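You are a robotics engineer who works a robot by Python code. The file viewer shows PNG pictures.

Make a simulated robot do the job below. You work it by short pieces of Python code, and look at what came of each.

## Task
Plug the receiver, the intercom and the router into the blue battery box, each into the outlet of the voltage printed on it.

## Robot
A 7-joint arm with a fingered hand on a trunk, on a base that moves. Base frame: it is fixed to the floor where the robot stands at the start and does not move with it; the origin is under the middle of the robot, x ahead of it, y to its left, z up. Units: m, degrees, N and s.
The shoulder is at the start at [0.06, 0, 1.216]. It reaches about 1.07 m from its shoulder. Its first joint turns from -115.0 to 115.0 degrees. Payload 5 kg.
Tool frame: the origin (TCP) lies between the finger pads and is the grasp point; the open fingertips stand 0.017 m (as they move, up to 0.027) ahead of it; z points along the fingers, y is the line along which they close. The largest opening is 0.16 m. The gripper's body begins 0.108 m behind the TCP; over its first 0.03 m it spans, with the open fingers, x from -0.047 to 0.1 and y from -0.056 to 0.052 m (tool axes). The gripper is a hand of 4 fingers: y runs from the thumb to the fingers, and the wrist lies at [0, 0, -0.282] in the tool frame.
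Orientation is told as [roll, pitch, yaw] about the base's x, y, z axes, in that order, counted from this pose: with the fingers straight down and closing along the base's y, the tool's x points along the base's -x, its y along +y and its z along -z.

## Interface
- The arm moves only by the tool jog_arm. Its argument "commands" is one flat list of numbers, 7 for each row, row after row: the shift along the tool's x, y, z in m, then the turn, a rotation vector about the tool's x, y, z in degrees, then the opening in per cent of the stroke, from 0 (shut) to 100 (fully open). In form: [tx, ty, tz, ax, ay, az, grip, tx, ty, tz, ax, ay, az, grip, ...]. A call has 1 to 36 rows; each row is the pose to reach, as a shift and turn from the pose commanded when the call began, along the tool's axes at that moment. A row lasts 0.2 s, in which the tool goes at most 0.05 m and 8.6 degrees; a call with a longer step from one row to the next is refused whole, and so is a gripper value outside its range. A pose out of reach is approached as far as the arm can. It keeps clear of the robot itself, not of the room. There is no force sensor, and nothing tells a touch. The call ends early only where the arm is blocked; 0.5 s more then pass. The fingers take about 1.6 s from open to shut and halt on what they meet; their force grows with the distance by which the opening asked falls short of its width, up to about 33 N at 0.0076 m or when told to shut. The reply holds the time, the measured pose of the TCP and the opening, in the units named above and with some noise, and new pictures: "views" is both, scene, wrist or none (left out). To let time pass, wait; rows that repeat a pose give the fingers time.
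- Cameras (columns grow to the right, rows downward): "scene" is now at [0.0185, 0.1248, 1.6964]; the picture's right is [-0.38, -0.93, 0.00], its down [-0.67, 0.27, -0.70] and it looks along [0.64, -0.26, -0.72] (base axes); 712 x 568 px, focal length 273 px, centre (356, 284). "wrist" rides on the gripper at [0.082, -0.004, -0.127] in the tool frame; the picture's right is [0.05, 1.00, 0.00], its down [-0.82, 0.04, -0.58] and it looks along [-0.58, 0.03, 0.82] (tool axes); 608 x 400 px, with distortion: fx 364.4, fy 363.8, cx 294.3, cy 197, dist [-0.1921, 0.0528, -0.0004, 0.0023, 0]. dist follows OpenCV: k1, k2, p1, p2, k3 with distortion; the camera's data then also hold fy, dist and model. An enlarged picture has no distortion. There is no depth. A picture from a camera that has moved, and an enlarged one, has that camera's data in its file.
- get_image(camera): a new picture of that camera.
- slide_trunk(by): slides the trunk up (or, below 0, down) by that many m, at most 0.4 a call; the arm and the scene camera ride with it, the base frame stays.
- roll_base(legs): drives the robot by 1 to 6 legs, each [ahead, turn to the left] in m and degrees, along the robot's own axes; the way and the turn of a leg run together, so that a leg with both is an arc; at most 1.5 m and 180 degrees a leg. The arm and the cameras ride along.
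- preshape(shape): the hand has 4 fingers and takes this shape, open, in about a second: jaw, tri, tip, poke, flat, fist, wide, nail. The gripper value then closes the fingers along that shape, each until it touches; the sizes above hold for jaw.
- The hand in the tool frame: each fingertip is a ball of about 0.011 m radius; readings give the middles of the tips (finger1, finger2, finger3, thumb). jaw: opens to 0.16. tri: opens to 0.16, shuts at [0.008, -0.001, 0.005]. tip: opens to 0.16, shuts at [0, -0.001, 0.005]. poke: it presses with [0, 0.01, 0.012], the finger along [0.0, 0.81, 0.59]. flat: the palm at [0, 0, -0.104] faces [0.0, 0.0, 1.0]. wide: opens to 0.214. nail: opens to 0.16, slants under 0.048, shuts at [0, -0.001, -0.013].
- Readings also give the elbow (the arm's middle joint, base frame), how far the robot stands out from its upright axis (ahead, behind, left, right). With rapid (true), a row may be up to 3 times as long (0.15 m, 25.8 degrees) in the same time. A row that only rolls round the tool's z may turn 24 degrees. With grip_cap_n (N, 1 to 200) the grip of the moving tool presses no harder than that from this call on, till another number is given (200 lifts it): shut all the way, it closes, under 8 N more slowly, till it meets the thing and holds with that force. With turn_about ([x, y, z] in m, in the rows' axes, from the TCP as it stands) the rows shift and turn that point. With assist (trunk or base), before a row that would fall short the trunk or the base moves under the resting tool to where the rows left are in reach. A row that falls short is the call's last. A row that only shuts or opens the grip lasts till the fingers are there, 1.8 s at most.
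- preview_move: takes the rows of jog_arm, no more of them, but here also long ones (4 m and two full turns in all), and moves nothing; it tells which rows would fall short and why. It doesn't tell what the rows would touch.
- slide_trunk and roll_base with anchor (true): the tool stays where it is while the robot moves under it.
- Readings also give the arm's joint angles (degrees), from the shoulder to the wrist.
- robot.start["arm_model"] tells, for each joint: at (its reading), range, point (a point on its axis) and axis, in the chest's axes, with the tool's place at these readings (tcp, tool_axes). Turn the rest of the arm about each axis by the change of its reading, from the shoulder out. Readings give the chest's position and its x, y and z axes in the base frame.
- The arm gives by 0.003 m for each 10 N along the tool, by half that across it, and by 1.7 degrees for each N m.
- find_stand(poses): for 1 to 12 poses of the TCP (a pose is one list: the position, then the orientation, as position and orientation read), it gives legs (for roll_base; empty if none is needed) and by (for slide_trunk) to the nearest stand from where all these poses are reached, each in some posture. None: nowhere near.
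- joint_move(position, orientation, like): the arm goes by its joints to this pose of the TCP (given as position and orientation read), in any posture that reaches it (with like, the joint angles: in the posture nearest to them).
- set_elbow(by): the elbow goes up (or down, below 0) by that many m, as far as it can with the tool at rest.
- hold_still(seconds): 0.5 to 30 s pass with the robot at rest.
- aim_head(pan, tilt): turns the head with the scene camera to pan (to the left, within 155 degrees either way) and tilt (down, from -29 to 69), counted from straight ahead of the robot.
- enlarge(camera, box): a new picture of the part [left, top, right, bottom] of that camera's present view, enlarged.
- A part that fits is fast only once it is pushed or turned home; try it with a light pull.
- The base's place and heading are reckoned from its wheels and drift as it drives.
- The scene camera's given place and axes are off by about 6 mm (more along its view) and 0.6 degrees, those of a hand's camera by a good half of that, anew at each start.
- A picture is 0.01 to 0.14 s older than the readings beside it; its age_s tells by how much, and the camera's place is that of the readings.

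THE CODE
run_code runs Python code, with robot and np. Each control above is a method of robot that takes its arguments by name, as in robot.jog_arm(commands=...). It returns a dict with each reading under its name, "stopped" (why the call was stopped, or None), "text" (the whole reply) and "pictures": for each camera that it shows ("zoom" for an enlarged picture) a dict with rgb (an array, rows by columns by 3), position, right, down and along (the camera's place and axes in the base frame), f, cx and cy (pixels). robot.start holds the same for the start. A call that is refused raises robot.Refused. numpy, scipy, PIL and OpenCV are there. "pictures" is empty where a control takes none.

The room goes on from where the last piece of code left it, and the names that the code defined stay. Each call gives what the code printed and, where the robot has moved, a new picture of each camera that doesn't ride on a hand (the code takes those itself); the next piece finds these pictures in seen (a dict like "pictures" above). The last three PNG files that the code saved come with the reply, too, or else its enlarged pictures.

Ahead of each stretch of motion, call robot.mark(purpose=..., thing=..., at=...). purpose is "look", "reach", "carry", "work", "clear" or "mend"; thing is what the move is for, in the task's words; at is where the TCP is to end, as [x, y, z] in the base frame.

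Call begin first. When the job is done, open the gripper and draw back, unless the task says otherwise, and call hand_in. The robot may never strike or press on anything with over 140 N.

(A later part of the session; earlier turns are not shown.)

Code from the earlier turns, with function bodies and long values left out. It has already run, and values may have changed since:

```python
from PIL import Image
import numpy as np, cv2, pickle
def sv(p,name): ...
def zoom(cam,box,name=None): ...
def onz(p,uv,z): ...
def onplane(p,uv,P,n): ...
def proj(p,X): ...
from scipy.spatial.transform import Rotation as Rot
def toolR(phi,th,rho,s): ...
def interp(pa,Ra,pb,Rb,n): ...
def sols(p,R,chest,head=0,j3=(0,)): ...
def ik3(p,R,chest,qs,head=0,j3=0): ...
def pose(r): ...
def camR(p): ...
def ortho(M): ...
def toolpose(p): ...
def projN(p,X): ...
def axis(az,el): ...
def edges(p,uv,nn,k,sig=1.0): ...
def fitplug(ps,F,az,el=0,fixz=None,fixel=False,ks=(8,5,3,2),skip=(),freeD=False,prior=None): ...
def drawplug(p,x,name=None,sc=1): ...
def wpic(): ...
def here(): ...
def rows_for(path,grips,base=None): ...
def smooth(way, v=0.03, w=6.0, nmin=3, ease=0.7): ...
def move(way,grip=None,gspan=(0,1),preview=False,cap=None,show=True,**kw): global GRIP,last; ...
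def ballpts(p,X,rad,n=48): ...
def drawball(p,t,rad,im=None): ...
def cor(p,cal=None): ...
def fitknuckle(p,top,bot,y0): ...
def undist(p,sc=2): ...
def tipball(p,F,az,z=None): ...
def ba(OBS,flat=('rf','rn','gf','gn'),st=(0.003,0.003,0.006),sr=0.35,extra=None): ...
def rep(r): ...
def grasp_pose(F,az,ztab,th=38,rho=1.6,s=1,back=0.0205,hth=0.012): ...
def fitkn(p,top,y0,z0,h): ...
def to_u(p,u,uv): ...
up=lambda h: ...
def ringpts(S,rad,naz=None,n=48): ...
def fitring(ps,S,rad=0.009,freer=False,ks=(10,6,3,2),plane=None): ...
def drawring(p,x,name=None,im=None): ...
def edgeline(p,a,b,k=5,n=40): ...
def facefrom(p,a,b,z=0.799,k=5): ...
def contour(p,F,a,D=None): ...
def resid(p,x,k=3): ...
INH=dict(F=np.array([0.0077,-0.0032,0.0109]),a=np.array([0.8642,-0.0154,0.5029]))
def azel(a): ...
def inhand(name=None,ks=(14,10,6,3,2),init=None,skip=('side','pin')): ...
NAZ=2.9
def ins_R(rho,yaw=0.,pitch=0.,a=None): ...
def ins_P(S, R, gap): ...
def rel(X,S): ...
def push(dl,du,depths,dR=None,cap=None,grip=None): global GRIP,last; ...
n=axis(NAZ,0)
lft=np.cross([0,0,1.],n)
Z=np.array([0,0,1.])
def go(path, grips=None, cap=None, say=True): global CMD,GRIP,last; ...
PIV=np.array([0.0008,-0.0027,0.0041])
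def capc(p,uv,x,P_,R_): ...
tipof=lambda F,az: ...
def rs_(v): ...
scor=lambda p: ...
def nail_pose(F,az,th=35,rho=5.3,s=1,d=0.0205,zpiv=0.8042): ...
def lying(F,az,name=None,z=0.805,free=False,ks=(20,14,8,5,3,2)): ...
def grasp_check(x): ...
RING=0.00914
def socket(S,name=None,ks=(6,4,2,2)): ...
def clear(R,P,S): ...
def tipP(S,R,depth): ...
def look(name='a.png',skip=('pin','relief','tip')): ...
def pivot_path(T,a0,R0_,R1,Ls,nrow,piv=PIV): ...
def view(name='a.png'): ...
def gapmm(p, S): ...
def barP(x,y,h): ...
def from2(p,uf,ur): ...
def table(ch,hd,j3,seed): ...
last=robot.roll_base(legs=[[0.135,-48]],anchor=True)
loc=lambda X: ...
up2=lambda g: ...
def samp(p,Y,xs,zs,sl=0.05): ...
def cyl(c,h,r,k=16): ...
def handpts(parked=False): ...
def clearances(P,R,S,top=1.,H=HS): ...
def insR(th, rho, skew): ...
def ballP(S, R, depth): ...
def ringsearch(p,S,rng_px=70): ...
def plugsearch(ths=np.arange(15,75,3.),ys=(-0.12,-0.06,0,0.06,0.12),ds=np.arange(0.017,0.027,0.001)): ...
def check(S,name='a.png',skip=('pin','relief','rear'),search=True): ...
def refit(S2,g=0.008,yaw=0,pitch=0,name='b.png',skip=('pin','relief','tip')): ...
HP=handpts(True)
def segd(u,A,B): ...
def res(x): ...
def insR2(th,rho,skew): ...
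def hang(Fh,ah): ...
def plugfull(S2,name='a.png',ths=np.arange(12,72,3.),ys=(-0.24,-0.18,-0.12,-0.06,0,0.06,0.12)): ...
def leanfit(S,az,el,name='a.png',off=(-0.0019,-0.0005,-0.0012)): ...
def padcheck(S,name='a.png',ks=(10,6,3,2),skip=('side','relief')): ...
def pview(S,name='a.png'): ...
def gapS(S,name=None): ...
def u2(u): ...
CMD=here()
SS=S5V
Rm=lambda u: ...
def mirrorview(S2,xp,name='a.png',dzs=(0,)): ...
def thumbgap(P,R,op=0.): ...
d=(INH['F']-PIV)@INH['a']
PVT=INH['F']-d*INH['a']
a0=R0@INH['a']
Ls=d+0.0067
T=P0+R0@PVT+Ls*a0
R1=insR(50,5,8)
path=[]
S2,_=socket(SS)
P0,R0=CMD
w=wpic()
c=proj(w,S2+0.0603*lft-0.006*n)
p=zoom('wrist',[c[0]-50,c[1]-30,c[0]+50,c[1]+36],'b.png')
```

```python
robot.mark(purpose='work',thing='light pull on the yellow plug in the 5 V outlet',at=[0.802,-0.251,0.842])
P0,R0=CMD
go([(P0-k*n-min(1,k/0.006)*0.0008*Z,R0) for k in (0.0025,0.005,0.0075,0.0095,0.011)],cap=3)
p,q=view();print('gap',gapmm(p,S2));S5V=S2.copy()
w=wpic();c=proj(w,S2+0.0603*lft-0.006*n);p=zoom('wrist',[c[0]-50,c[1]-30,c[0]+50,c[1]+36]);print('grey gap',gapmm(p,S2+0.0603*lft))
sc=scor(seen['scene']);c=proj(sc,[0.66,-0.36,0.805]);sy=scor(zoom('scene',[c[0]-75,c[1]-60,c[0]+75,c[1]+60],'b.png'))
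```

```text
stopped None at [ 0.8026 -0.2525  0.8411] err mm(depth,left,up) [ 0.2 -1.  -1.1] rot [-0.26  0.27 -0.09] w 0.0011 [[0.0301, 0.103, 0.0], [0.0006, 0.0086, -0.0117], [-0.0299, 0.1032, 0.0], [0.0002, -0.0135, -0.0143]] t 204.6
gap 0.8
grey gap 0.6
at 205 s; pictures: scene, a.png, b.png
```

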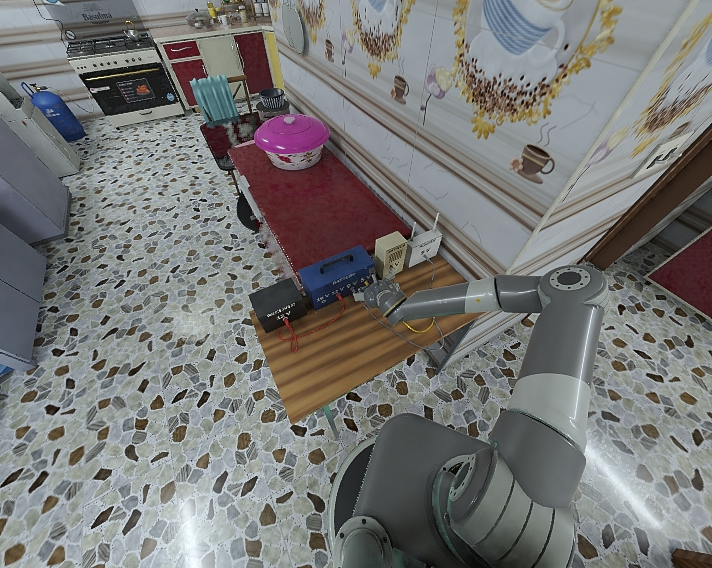

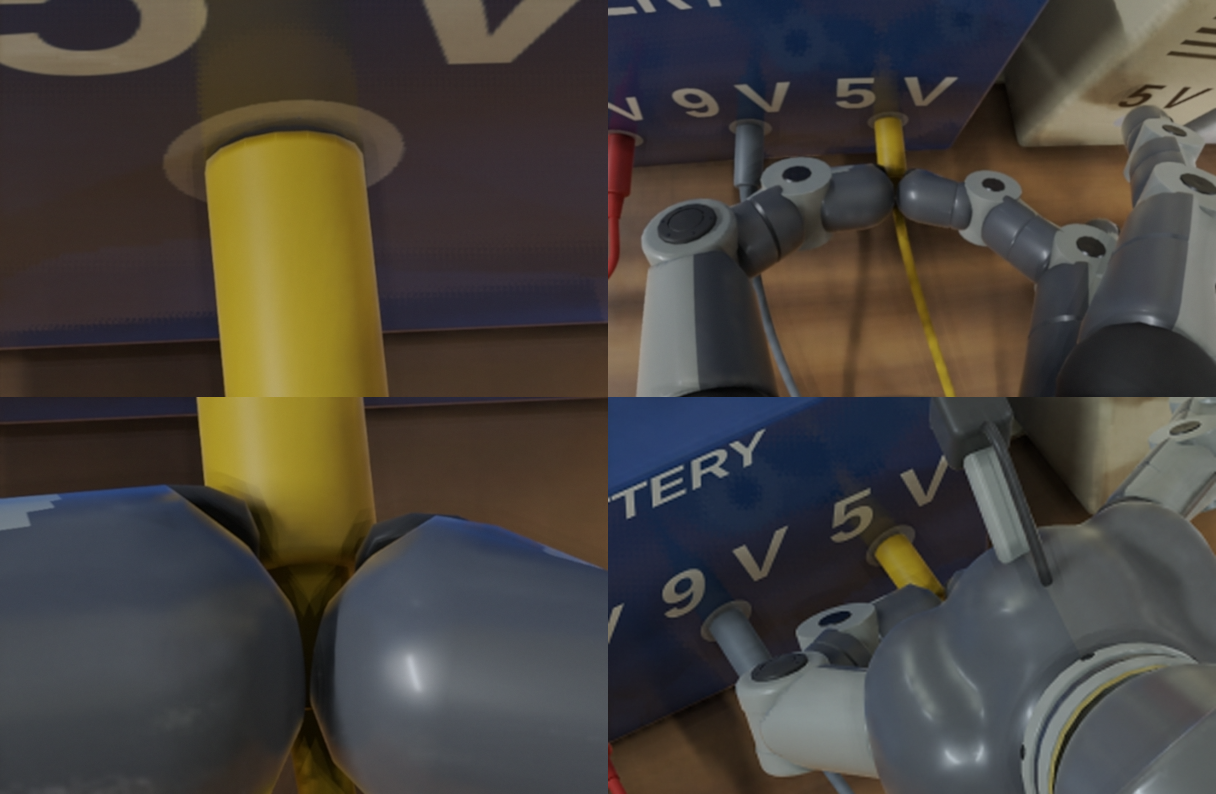

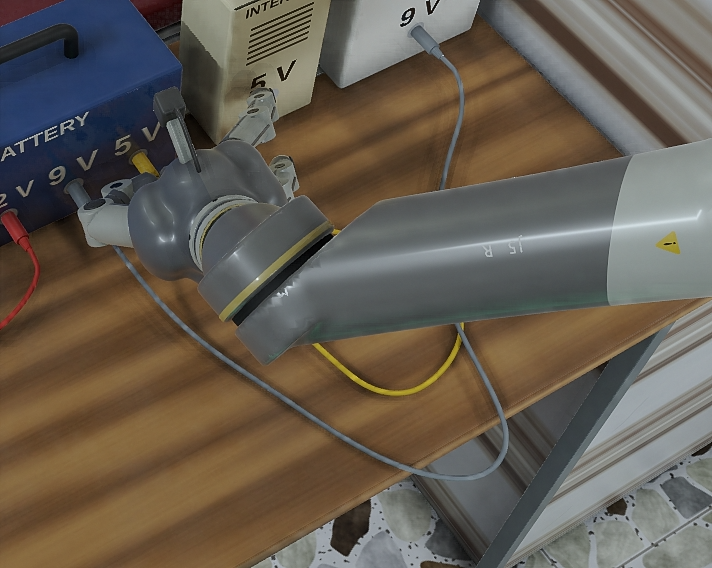

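```python
P0,R0=CMD
w1=(P0+0.026*Z-0.010*n,R0)
robot.mark(purpose='clear',thing='yellow plug in the 5 V outlet',at=list(map(float,w1[0])))
go([CMD]+smooth([CMD,w1],v=0.012),[9,9,12,14],cap=10)
w=wpic();ims=[]
for k in (0,1,2):
    S=S5V+0.0603*k*lft;c=np.clip(proj(w,S-0.008*n),[50,33],[558,367]);p=zoom('wrist',[c[0]-50,c[1]-33,c[0]+50,c[1]+33]);ims.append(p['rgb'][:397]);print(k,gapmm(p,S))
Image.fromarray(np.vstack([np.hstack(ims[:2]),np.hstack([ims[2],w['rgb'][:397]])])).save('a.png')
print(onz(sy,(336,232),0.805))
```

```text
stopped None at [ 0.7912 -0.2521  0.8677] err mm(depth,left,up) [-1.2  0.  -0.5] rot [-0.23  0.18 -0.15] w 0.0217 [[0.0299, 0.1252, -0.0149], [0.0, 0.0226, -0.0119], [-0.0296, 0.1241, -0.0149], [-0.0002, -0.0242, -0.014]] t 206.6
0 0.8
1 0.0
2 0.0
[ 0.7099 -0.3725  0.805 ]
at 207 s; pictures: scene, a.png
```

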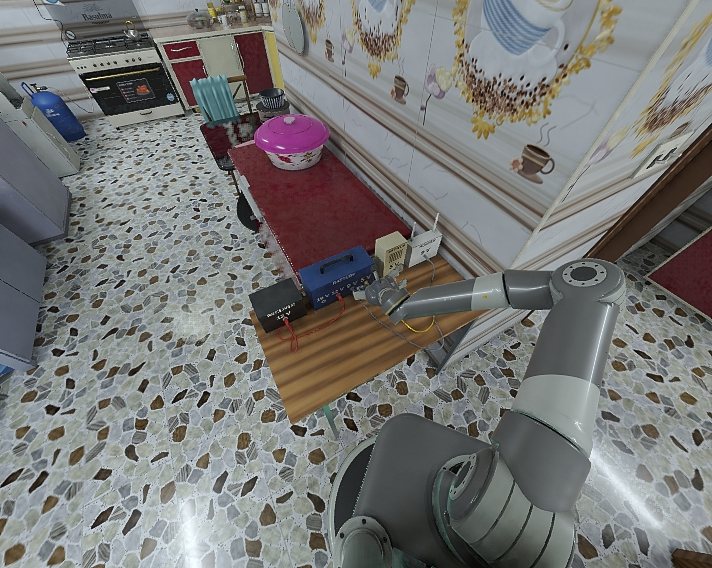

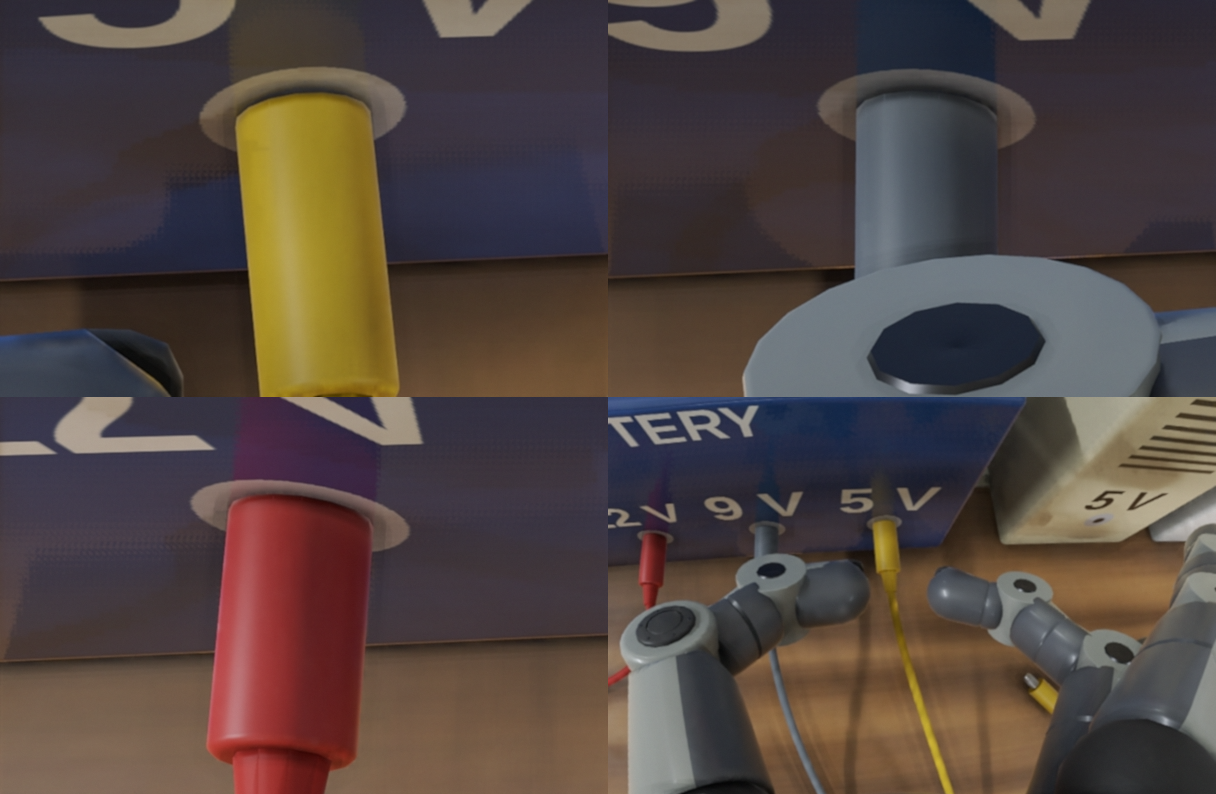

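```python
w=wpic()
for k in (0,2):
    S=S5V+0.0603*k*lft;c=np.clip(proj(w,S),[50,33],[558,367]);p0=cor(zoom('wrist',[c[0]-50,c[1]-33,c[0]+50,c[1]+33]))
    xr,e=fitring([p0],ringsearch(p0,S),rad=RING,ks=(6,4,2,2));Sx=xr[:3]
    c=np.clip(proj(w,S-0.024*n),[50,33],[558,367]);p1=cor(zoom('wrist',[c[0]-50,c[1]-33,c[0]+50,c[1]+33]))
    for el in (-3,2,7):
        pri=lambda y:np.array([(y[2]-Sx[2]+0.003*np.sin(np.radians(y[4])))*1e3*10])
        xq,e=fitplug([p0,p1],Sx-0.0004*n,NAZ,el,ks=(6,4,2,2),skip=('pin','tip'),prior=pri);print(k,(rel(xq[:3],Sx)*1e3).round(2),(xq[3:5]-[NAZ,0]).round(1),round(e,2))
    Image.fromarray(np.vstack([drawplug(p0,xq),drawplug(p1,xq)])).save('ab'[k//2]+'.png')
pw=cor(zoom('wrist',[380,240,500,319],'c.png'))
```

```text
0 [-0.98  0.05  0.11] [-0.3 -1.7] 0.0
0 [-1.2   0.19  1.23] [0.2 2.1] 0.0
0 [-1.29  0.28  1.96] [0.6 5.4] 0.0
2 [-1.08 -0.78  1.52] [ 1.5 -2.3] 0.02
2 [-1.01 -1.21  2.25] [-1.  2.] 0.01
2 [ 0.77  0.63 -0.55] [-1.7 10.6] 0.0
at 207 s; pictures: a.png, b.png, c.png
```

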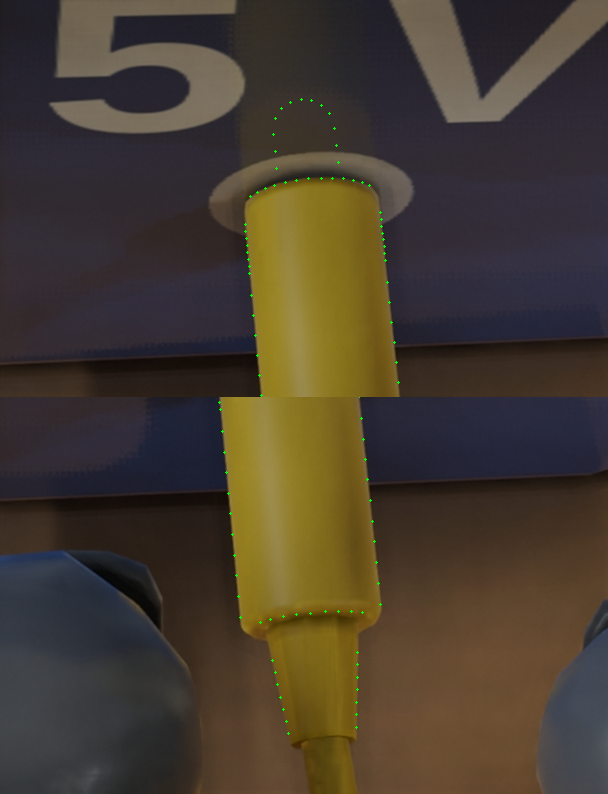

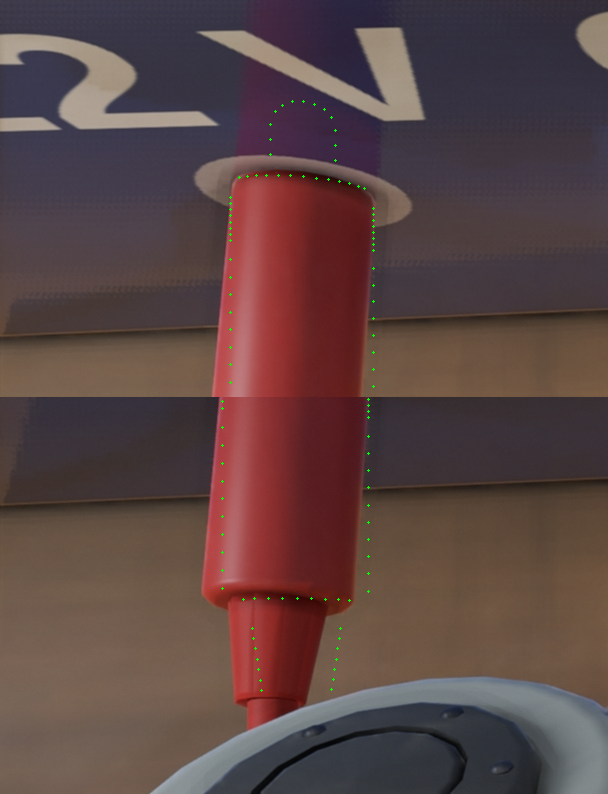

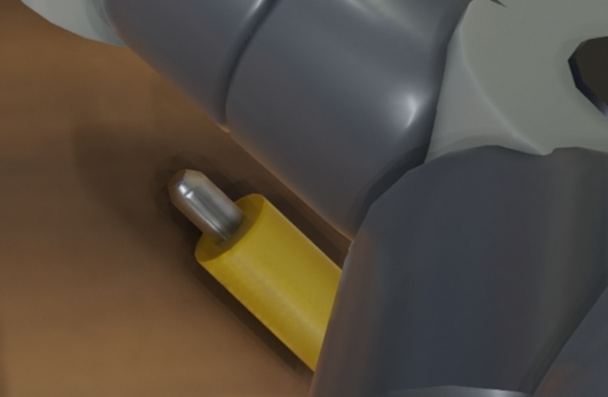

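```python
F,az=from2(pw,(231,230),(330,318));print(F,az)
xf,e=fitplug([pw],F,az,fixz=0.805,fixel=True,ks=(10,6,3,2),skip=('side','rear','relief','front'));print(xf[:4])
print('grey cable',[onz(sy,u,z).round(3) for u,z in (((458,75),0.83),((463,105),0.82),((455,145),0.808),((442,188),0.802),((460,325),0.802))])
Pg,Rg=nail_pose(xf[:3],xf[3],th=35,rho=5.5,d=0.0187,zpiv=0.8038)
print(clearances(Pg,Rg,S5V,1,HP),[(Pg+Rg@v).round(3) for v in ([0.03,0.1245,-0.015],[-0.03,0.1245,-0.015],[-0.03,0.10,0.002],[0,-0.048,-0.021])])
CMD=here();P0,R0=CMD;rv=Rot.from_matrix(Rg@R0.T).as_rotvec();Rm=lambda u:Rot.from_rotvec(rv*u).as_matrix()@R0
way=[CMD,(np.array([0.735,-0.315,0.875]),Rm(0.45)),(Pg+0.020*Z,Rg)]
path=smooth(way,v=0.02,w=6);print(len(path),robot.preview_move(commands=rows_for(path,[12]*len(path),CMD))['text'])
print([clearances(p_,R,S5V,1,HP)['face'] for p_,R in path])
```

```text
[ 0.741  -0.3388  0.805 ] 45.233962199537395
[ 0.7408 -0.339   0.805  43.3653]
grey cable [array([ 0.789, -0.545,  0.83 ]), array([ 0.765, -0.535,  0.82 ]), array([ 0.739, -0.511,  0.808]), array([ 0.709, -0.478,  0.802]), array([ 0.594, -0.413,  0.802])]
{'table': 3.8, 'right': 228.6, 'face': 7.2, 'over': -7.2} [array([ 0.821, -0.433,  0.848]), array([ 0.788, -0.469,  0.814]), array([ 0.779, -0.445,  0.798]), array([ 0.684, -0.328,  0.819])]
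10 every row is in reach
fingertips at the last pose, as now bent (base frame): [[0.822, -0.435, 0.866], [0.736, -0.377, 0.837], [0.787, -0.47, 0.832], [0.703, -0.344, 0.834]]
[41.4, 46.5, 51.3, 52.6, 46.8, 36.3, 26.4, 17.7, 11.1, 7.2]
at 207 s; pictures: scene
```

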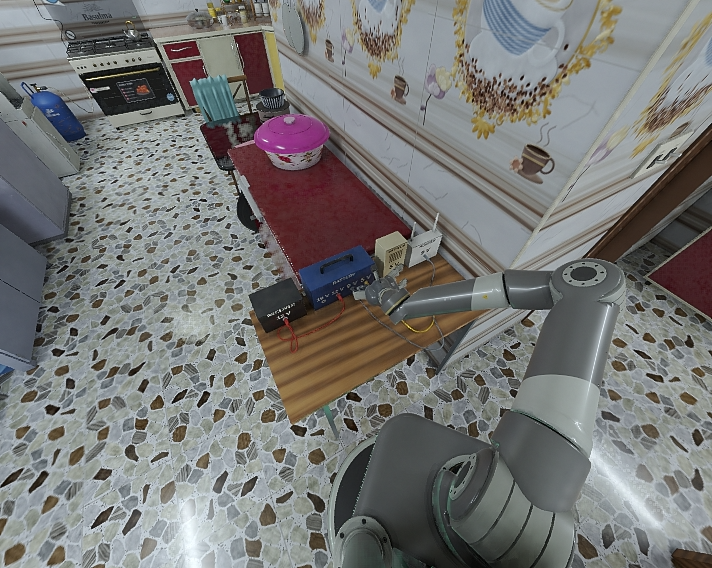

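```python
wc=cor(w);print([onz(wc,u,z).round(3) for u,z in (((292,223),0.83),((307,283),0.815),((324,340),0.806),((340,396),0.802))])
def nail_pose2(F,az,sk,th=35,rho=5.5,d=0.0187,zpiv=0.8038):
    R=toolR(az-sk,th,rho,1);G=np.array(F)-d*axis(az,0);G[2]=zpiv;return G-R@PIV,R
Pg,Rg=nail_pose2(xf[:3],xf[3],3);print(clearances(Pg,Rg,S5V,1,HP))
robot.mark(purpose='reach',thing='last yellow plug of the intercom cable',at=list(map(float,Pg)))
rv=Rot.from_matrix(Rg@R0.T).as_rotvec()
way=[CMD,(np.array([0.738,-0.315,0.872]),Rm(0.45)),(Pg+0.018*Z,Rg)]
path=smooth(way,v=0.02,w=6);go(path,[11]*len(path))
x=lying(xf[:3],xf[3],'a.png');sv(wpic(),'b.png');print(last['joint angles'])
```

```text
[array([ 0.779, -0.256,  0.83 ]), array([ 0.749, -0.264,  0.815]), array([ 0.718, -0.273,  0.806]), array([ 0.685, -0.281,  0.802])]
{'table': 3.8, 'right': 231.4, 'face': 11.8, 'over': -11.8}
stopped None at [ 0.7267 -0.3556  0.8239] err mm(depth,left,up) [ 0.2 -0.  -1. ] rot [0.15 0.13 0.06] w 0.0171 [[0.0299, 0.1252, -0.0149], [-0.0002, 0.0201, -0.0106], [-0.0301, 0.1257, -0.0149], [-0.0003, -0.0204, -0.0143]] t 209.1
lying [ 0.7414 -0.339   0.805  43.4807] free z [ 0.7412 -0.339   0.8063]
[18.1, 65.3, 35.9, 96.8, 4.0, 21.5, -17.2]
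at 209 s; pictures: scene, a.png, b.png
```

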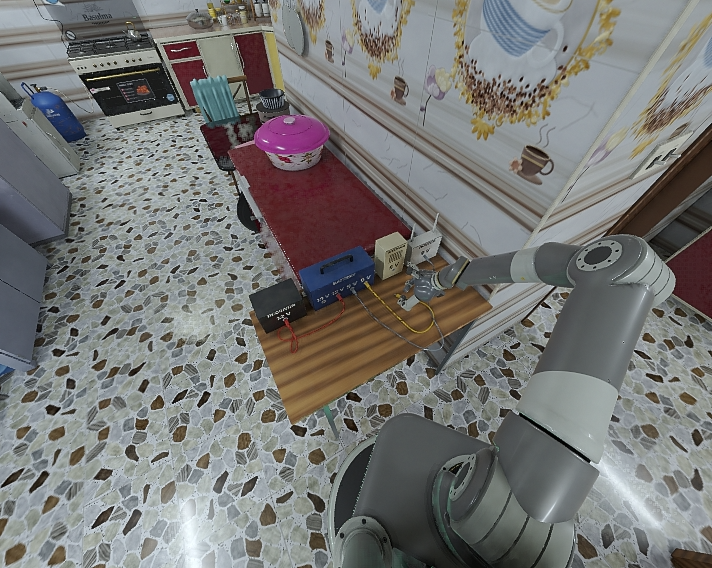

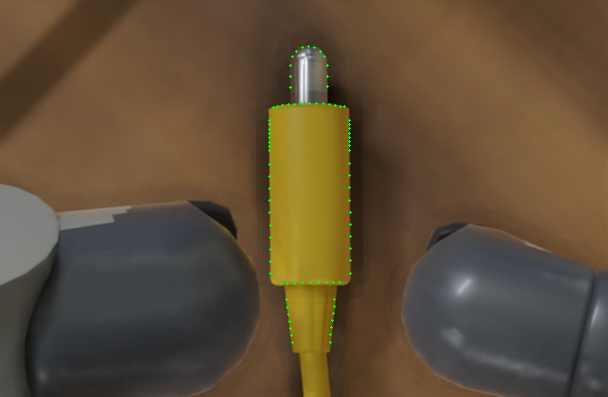

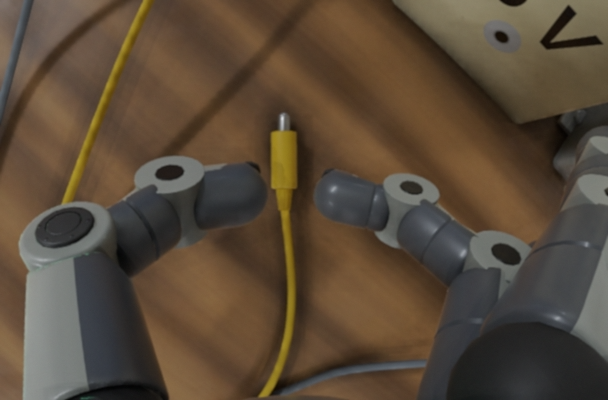

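```python
wc=cor(wpic());SI0=onplane(wc,(502,37),S5V,n);print(SI0);SI,_=socket(SI0)
Pg,Rg=nail_pose2(x[:3],x[3],3,zpiv=0.8035)
CMD=here();go(smooth([CMD,(Pg,Rg)],v=0.004))
x=grasp_check(x)
```

```text
[ 0.8369 -0.3796  0.8376]
socket [ 0.8358 -0.3792  0.8388] res 0.22
stopped None at [ 0.7275 -0.3555  0.8086] err mm(depth,left,up) [0.4 0.1 1.9] rot [ 0.21 -0.02 -0.19] w 0.0171 [[0.0299, 0.1252, -0.0149], [-0.0002, 0.0201, -0.0106], [-0.0301, 0.1257, -0.0149], [-0.0003, -0.0204, -0.0143]] t 210.3
lying [ 0.7414 -0.338   0.805  43.403 ] free z [ 0.7413 -0.338   0.8059]
d mm 19.0 left -0.9 pivot z 0.8054
at 210 s; pictures: scene, b.png
```

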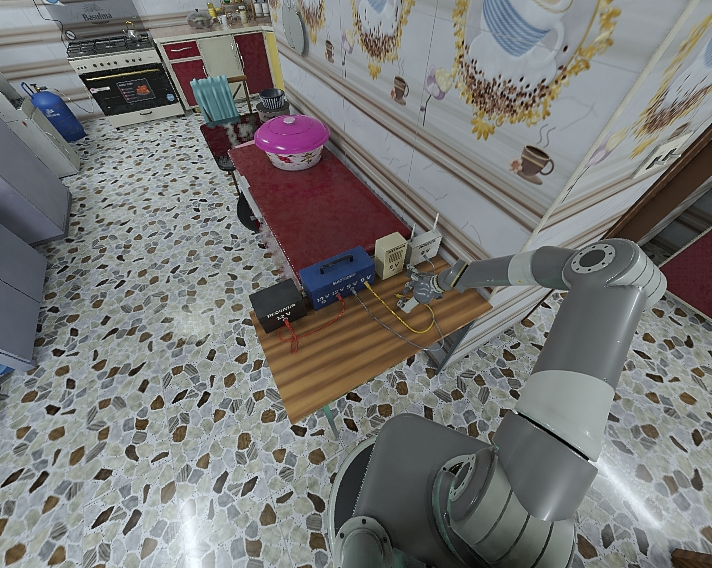

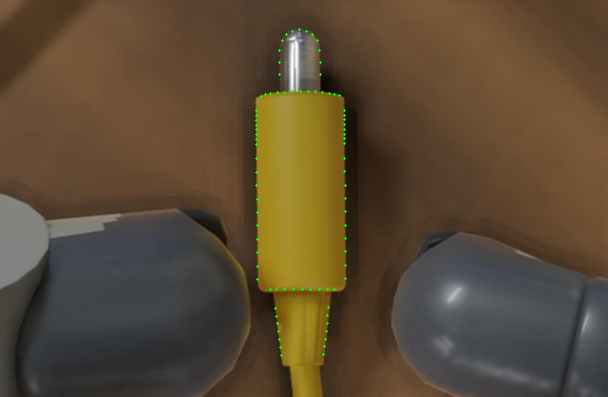

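```python
P0,R0=CMD;a=axis(x[3],0);P1=P0-0.0011*Z+0.0008*np.cross(Z,a)
go([(P1,R0),(P1,R0)],[11,0],cap=5)
robot.mark(purpose='carry',thing='yellow plug to the intercom socket',at=[0.80,-0.38,0.84])
go([(P1+k*Z,R0) for k in (0.005,0.013,0.021,0.029)])
a=R0.T@axis(x[3],0);INH.update(F=PIV+0.019*a,a=a)
plugsearch(ths=np.arange(29,42,3.),ds=np.arange(0.017,0.023,0.001))
xp,ps=inhand('a.png',skip=('pin','relief'),ks=(10,6,3,2));sv(wpic(),'b.png')
d=(INH['F']-PIV)@INH['a'];print(d,INH['F']-d*INH['a'])
```

```text
stopped None at [ 0.7265 -0.3571  0.8066] err mm(depth,left,up) [-0.1 -2.1  1.1] rot [-0.33 -0.13 -0.19] w 0.0027 [[0.0297, 0.1114, -0.0039], [-0.0002, 0.0122, -0.0109], [-0.0301, 0.1182, -0.0093], [-0.0001, -0.016, -0.0127]] t 212.0
stopped None at [ 0.7255 -0.3536  0.8373] err mm(depth,left,up) [-1.   1.5  2.8] rot [ 0.15  0.11 -0.14] w 0.0027 [[0.0295, 0.1006, 0.0014], [-0.0002, 0.0122, -0.0109], [-0.03, 0.1013, 0.0025], [-0.0001, -0.016, -0.0127]] t 213.2
[(106, np.float64(35.0), 0, np.float64(0.019)), (105, np.float64(38.0), 0, np.float64(0.019)), (103, np.float64(32.0), 0, np.float64(0.019)), (100, np.float64(41.0), 0, np.float64(0.019)), (92, np.float64(35.0), 0.06, np.float64(0.019))]
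plug F [ 0.7414 -0.3376  0.8345] az,el [40.91  1.41] tip [ 0.7486 -0.3314  0.8348] | tool [16.9  -2.15 15.05] [ 0.8333 -0.0076  0.5528] th_eff 33.6 res 0.0
0.01946518346549033 [ 0.0007 -0.002   0.0043]
at 213 s; pictures: scene, a.png, b.png
```

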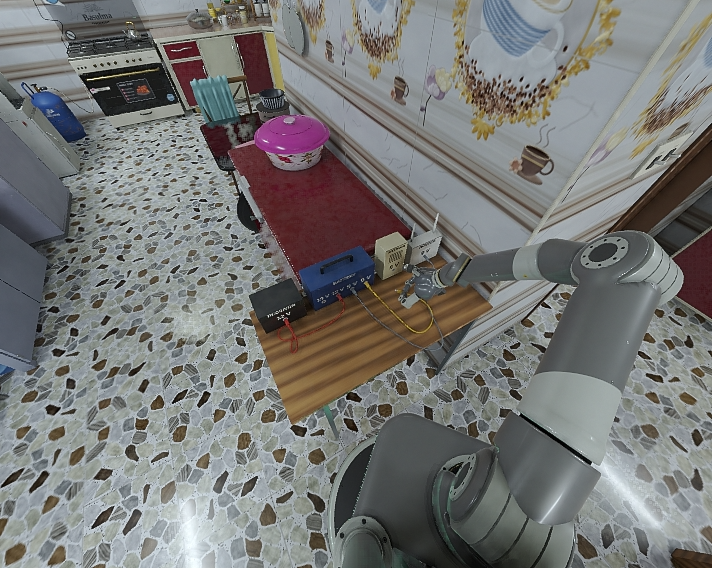

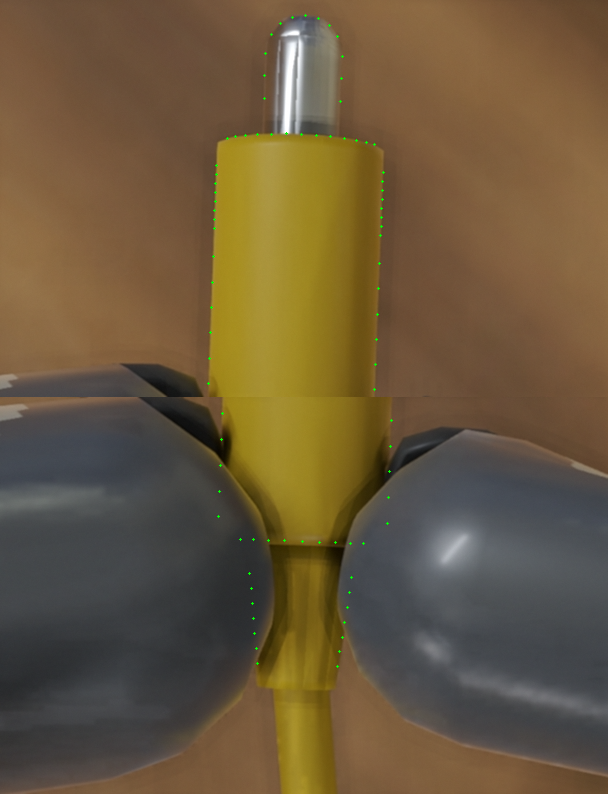

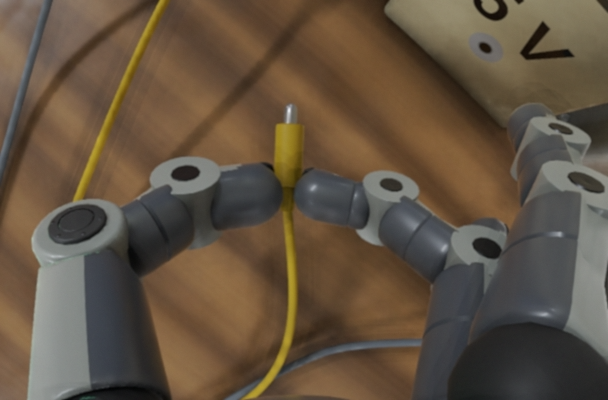

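```python
SS=np.array([0.8365,-0.3794,0.8376]);top=0.134
R1=insR(41,7,7);P1=ballP(SS,R1,-0.012)-0.001*Z
P0,R0=CMD;rv=Rot.from_matrix(R1@R0.T).as_rotvec();Rm=lambda u:Rot.from_rotvec(rv*u).as_matrix()@R0
way=[CMD,(np.array([0.748,-0.372,0.843]),Rm(0.65)),(P1-0.018*n+0.003*Z,Rm(0.97)),(P1,R1)]
path=smooth(way,v=0.012,w=5);print(len(path),[clearances(p_,R,SS,top)['face'] for p_,R in path])
t_=robot.preview_move(commands=rows_for(path,[0]*len(path),CMD))['text'];print(t_)
if 'every row is in reach' in t_:
    go(path,cap=14);print(last['joint angles'])
    S2,xp,t=check(SS,'a.png',skip=('pin','relief'))
    d=(INH['F']-PIV)@INH['a'];print(d,INH['F']-d*INH['a'])
```

```text
12 [20.6, 23.5, 26.9, 30.2, 33.1, 35.8, 38.3, 38.0, 36.3, 31.0, 24.3, 20.0]
every row is in reach
fingertips at the last pose, as now bent (base frame): [[0.808, -0.48, 0.866], [0.784, -0.392, 0.845], [0.764, -0.483, 0.826], [0.785, -0.364, 0.843]]
stopped None at [ 0.7912 -0.381   0.8352] err mm(depth,left,up) [-1.2 -0.6 -0.6] rot [-0.12 -0.32  0.02] w 0.0018 [[0.0299, 0.0954, 0.0037], [-0.0002, 0.0122, -0.0109], [-0.0298, 0.0944, 0.0046], [0.0009, -0.0145, -0.013]] t 216.0
[16.9, 69.0, 44.4, 105.1, 35.0, -28.2, 10.9]
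socket [ 0.8362 -0.3787  0.8368] res 0.15
[(110, np.float64(30.558580440552824), np.float64(-0.007633339023319258), np.float64(0.019)), (109, np.float64(27.558580440552824), np.float64(-0.007633339023319258), np.float64(0.019)), (107, np.float64(33.558580440552824), np.float64(-0.007633339023319258), np.float64(0.019)), (105, np.float64(30.558580440552824), np.float64(0.05236666097668074), np.float64(0.019)), (104, np.float64(33.558580440552824), np.float64(0.05236666097668074), np.float64(0.019))]
plug F [ 0.8142 -0.3809  0.835 ] az,el [-3.69  9.71] tip [ 0.8235 -0.3815  0.8366] | tool [17.01 -1.8  15.39] [0.8433 0.0125 0.5373] th_eff 32.5 res 0.0
tip rel mm (depth,left,up) [-12.69  -1.79  -0.58] yaw -6.59 pitch 9.71
0.019746620526936914 [ 0.0004 -0.0021  0.0048]
at 216 s; pictures: scene, a.png
```

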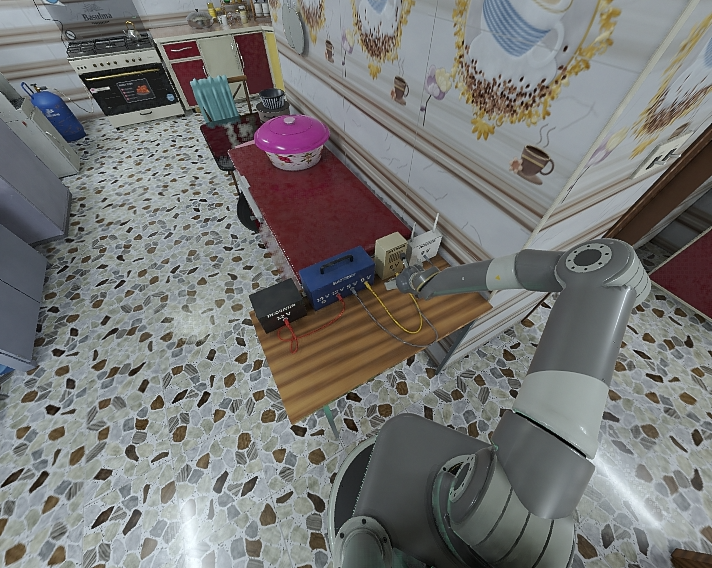

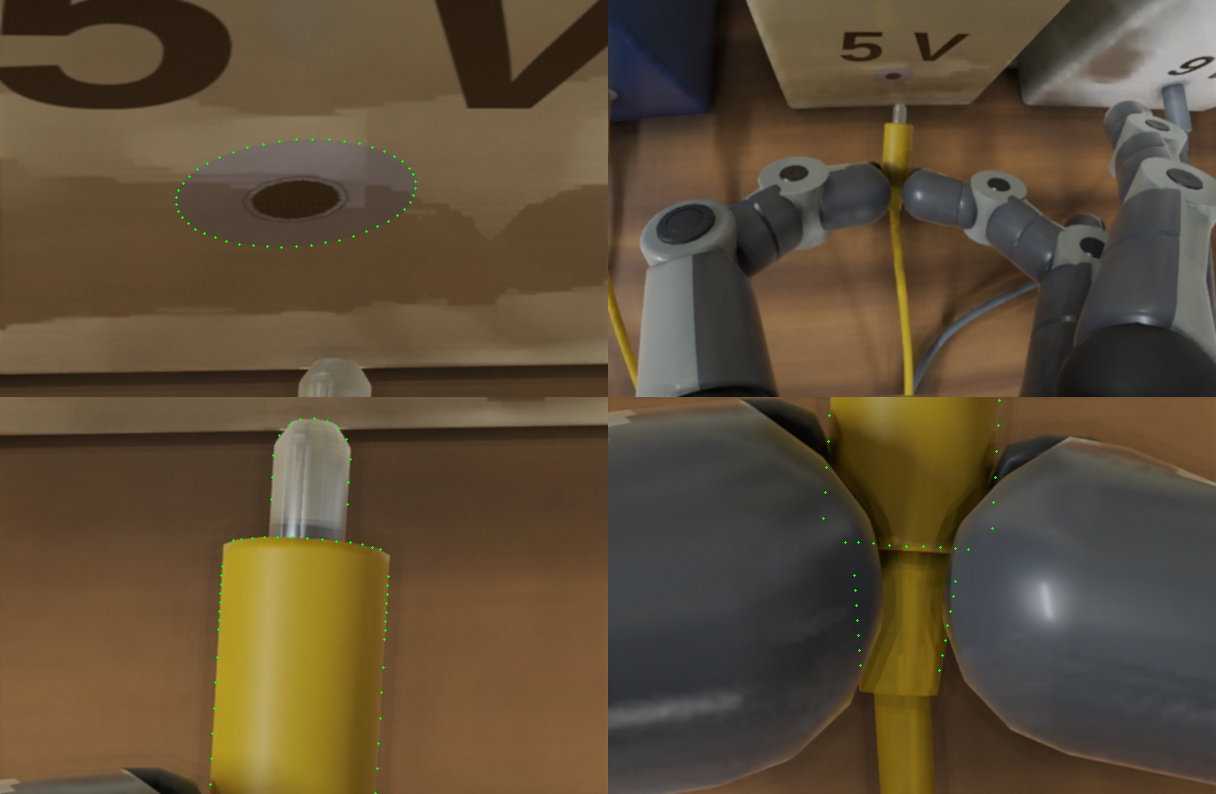

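```python
robot.mark(purpose='work',thing='yellow plug into the intercom socket',at=[0.812,-0.381,0.841])
P0,R0=CMD
go(smooth([CMD,(P0+0.005*n+0.0016*lft+0.0011*Z,R0),(P0+0.0104*n+0.0018*lft+0.0012*Z,R0)],v=0.003))
S2,xp,t=check(SS,'a.png',skip=('pin','relief'),search=False)
mirrorview(S2,xp,'b.png',dzs=(0,-0.001,-0.002,0.001))
```

```text
stopped None at [ 0.8031 -0.3796  0.8362] err mm(depth,left,up) [ 0.3 -1.6 -0.8] rot [-0.19 -0.37  0.14] w 0.0018 [[0.0299, 0.0954, 0.0037], [-0.0002, 0.0122, -0.0109], [-0.0298, 0.0944, 0.0046], [0.0009, -0.0145, -0.013]] t 217.3
socket [ 0.836  -0.3794  0.8362] res 0.14
plug F [ 0.826  -0.3794  0.8363] az,el [-3.54  9.61] tip [ 0.8353 -0.3799  0.8379] | tool [17.13 -1.84 15.09] [0.842  0.0118 0.5393] th_eff 32.6 res 0.0
tip rel mm (depth,left,up) [-0.66 -0.19  1.21] yaw -6.44 pitch 9.61
at 217 s; pictures: scene, a.png, b.png
```

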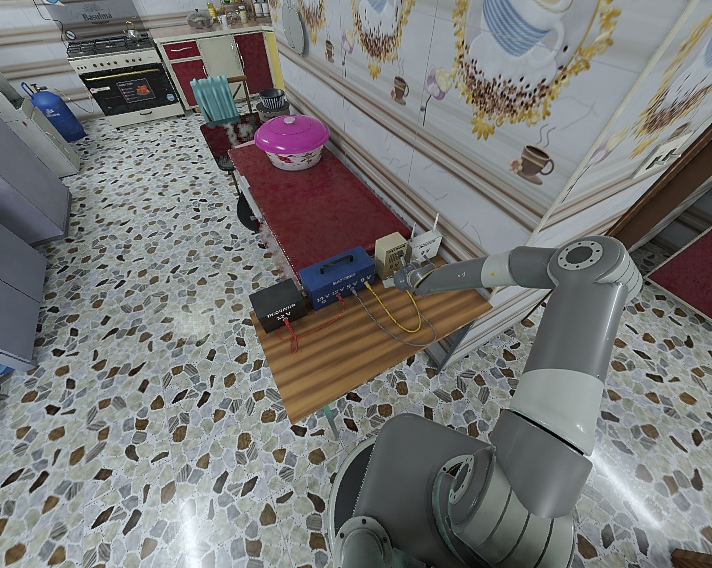

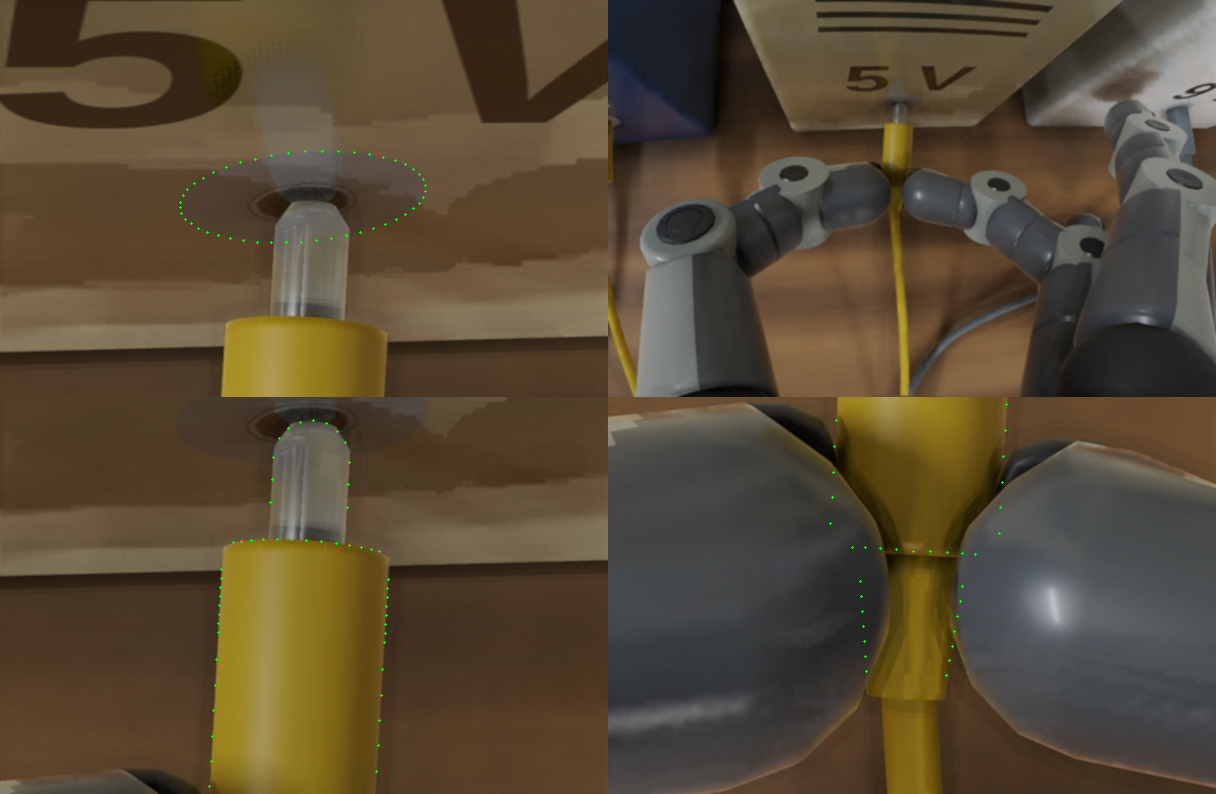

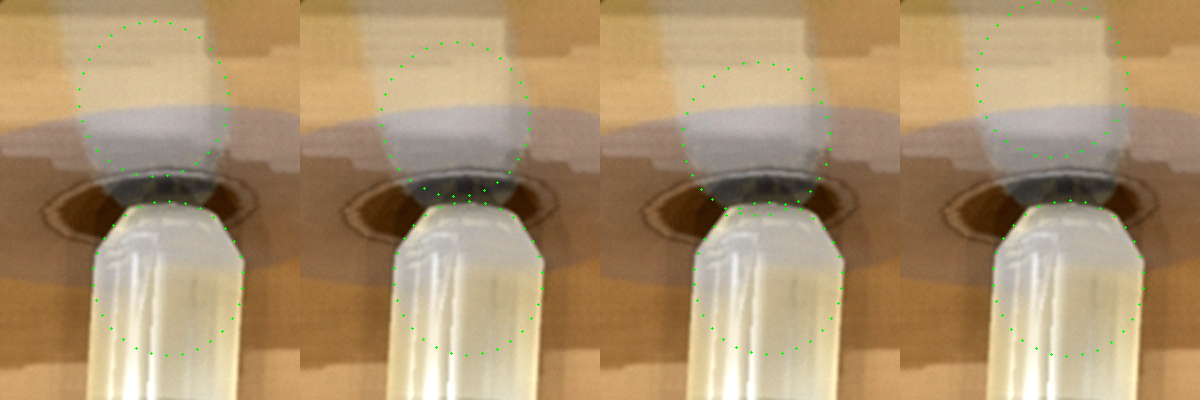

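```python
P0,R0=CMD
go(smooth([CMD,(P0+0.0022*n+0.0002*lft,R0)],v=0.0012))
S2,xp,t=check(SS,'a.png',skip=('pin','relief','tip'),search=False)
d=(INH['F']-PIV)@INH['a'];print(d,INH['F']-d*INH['a'])
```

```text
stopped None at [ 0.8049 -0.3763  0.8368] err mm(depth,left,up) [ 0.   1.4 -0.2] rot [-0.09 -0.32  0.15] w 0.0016 [[0.0299, 0.0954, 0.0037], [-0.0002, 0.0122, -0.0109], [-0.0298, 0.0944, 0.0046], [0.0009, -0.0145, -0.013]] t 218.3
socket [ 0.8362 -0.3772  0.837 ] res 0.11
plug F [ 0.8278 -0.3764  0.8359] az,el [-4.38  6.97] tip [ 0.8371 -0.3771  0.8371] | tool [16.48 -1.62 15.87] [0.8159 0.0207 0.5778] th_eff 35.3 res 0.0
tip rel mm (depth,left,up) [ 0.99  0.44 -0.26] yaw -7.28 pitch 6.97
0.019620231799533268 [ 0.0005 -0.002   0.0045]
at 218 s; pictures: scene, a.png
```

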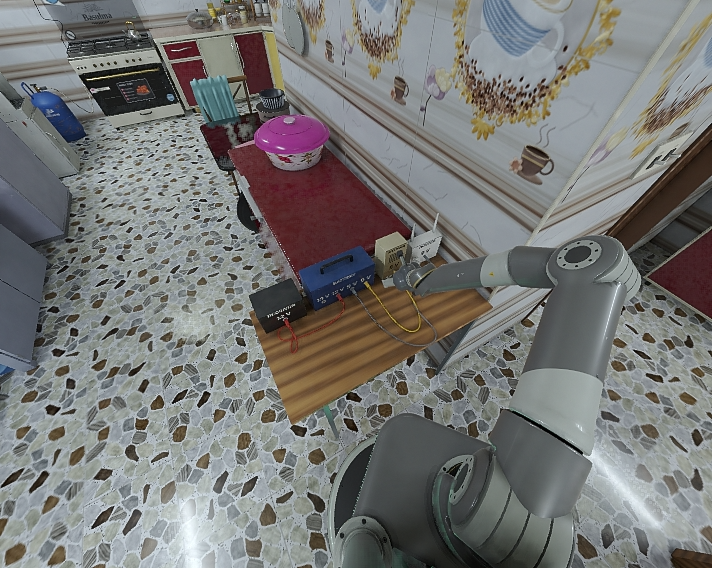

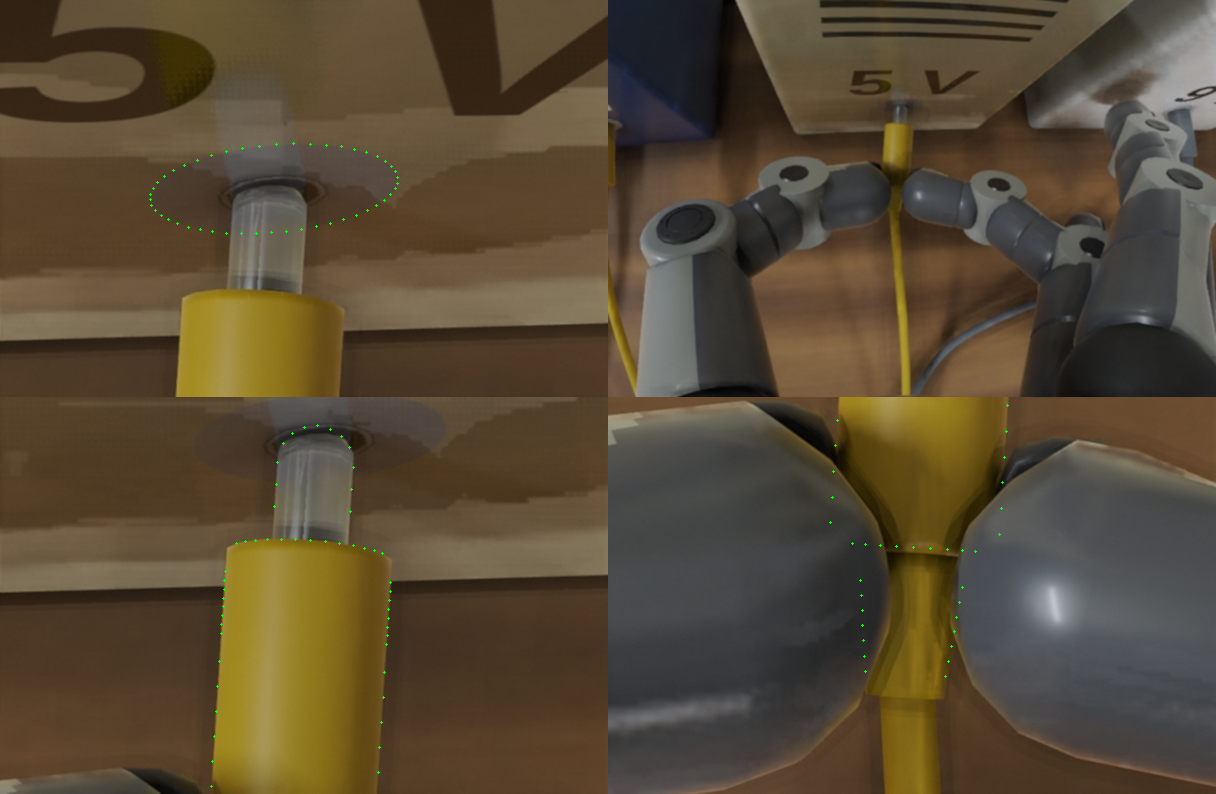

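```python
P0,R0=CMD;d=(INH['F']-PIV)@INH['a'];PVT=INH['F']-d*INH['a'];a0=axis(-4.2,8.5);Ls=d+0.0067
T=P0+R0@PVT+Ls*a0;R1=insR(50,7,8)
path=[]
for k,(p_,R) in enumerate(pivot_path(T,a0,R0,R1,Ls,6,piv=PVT)):
    u=min(1,(k+1)/2);path.append((p_+u*(0.0013*n-0.0004*lft)+0.0004*Z*(k+1)/6,R))
print([(rel(p_+R@PVT,S2)*1e3).round(1) for p_,R in path],clearances(S2-0.0196*n-R1@PIV,R1,S2,top),clearances(S2-0.0196*n-R1@PIV,R1,S2,top,HP))
go(path,cap=11)
S2,_=socket(SS)
xp=refit(S2,0.0078,0,0,name='b.png')
p,q=view()
```

```text
[array([-27.2,   1.8,  -2.8]), array([-26.7,   1. ,  -2. ]), array([-26.8,   0.3,  -1.1]), array([-26.9,  -0.4,  -0.2]), array([-26.9,  -0.9,   0.5]), array([-26.9,  -1.3,   1. ])] {'table': 15.5, 'right': 108.6, 'face': 4.0, 'over': -4.0} {'table': 30.7, 'right': 132.6, 'face': 16.4, 'over': -16.4}
stopped None at [ 0.8073 -0.3809  0.8411] err mm(depth,left,up) [1.8 0.2 0.4] rot [-0.02 -0.19  0.23] w 0.0016 [[0.031, 0.0949, 0.0044], [-0.0002, 0.0122, -0.0109], [-0.0298, 0.0935, 0.0052], [0.0009, -0.0145, -0.013]] t 220.0
socket [ 0.836  -0.3788  0.8405] res 0.0
plug F [ 0.8328 -0.3818  0.8368] az,el [ 0.92 19.29] tip [ 0.8418 -0.3817  0.84  ] | tool [12.83 -1.81 22.5 ] [ 0.8532 -0.056   0.5185] th_eff 31.3 res 0.0
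tip rel mm [ 5.76 -3.08 -1.41] yaw -1.98 pitch 19.29 d 19.8 piv rel [-24.8   1.3  -1.6]
at 220 s; pictures: scene, b.png, a.png
```

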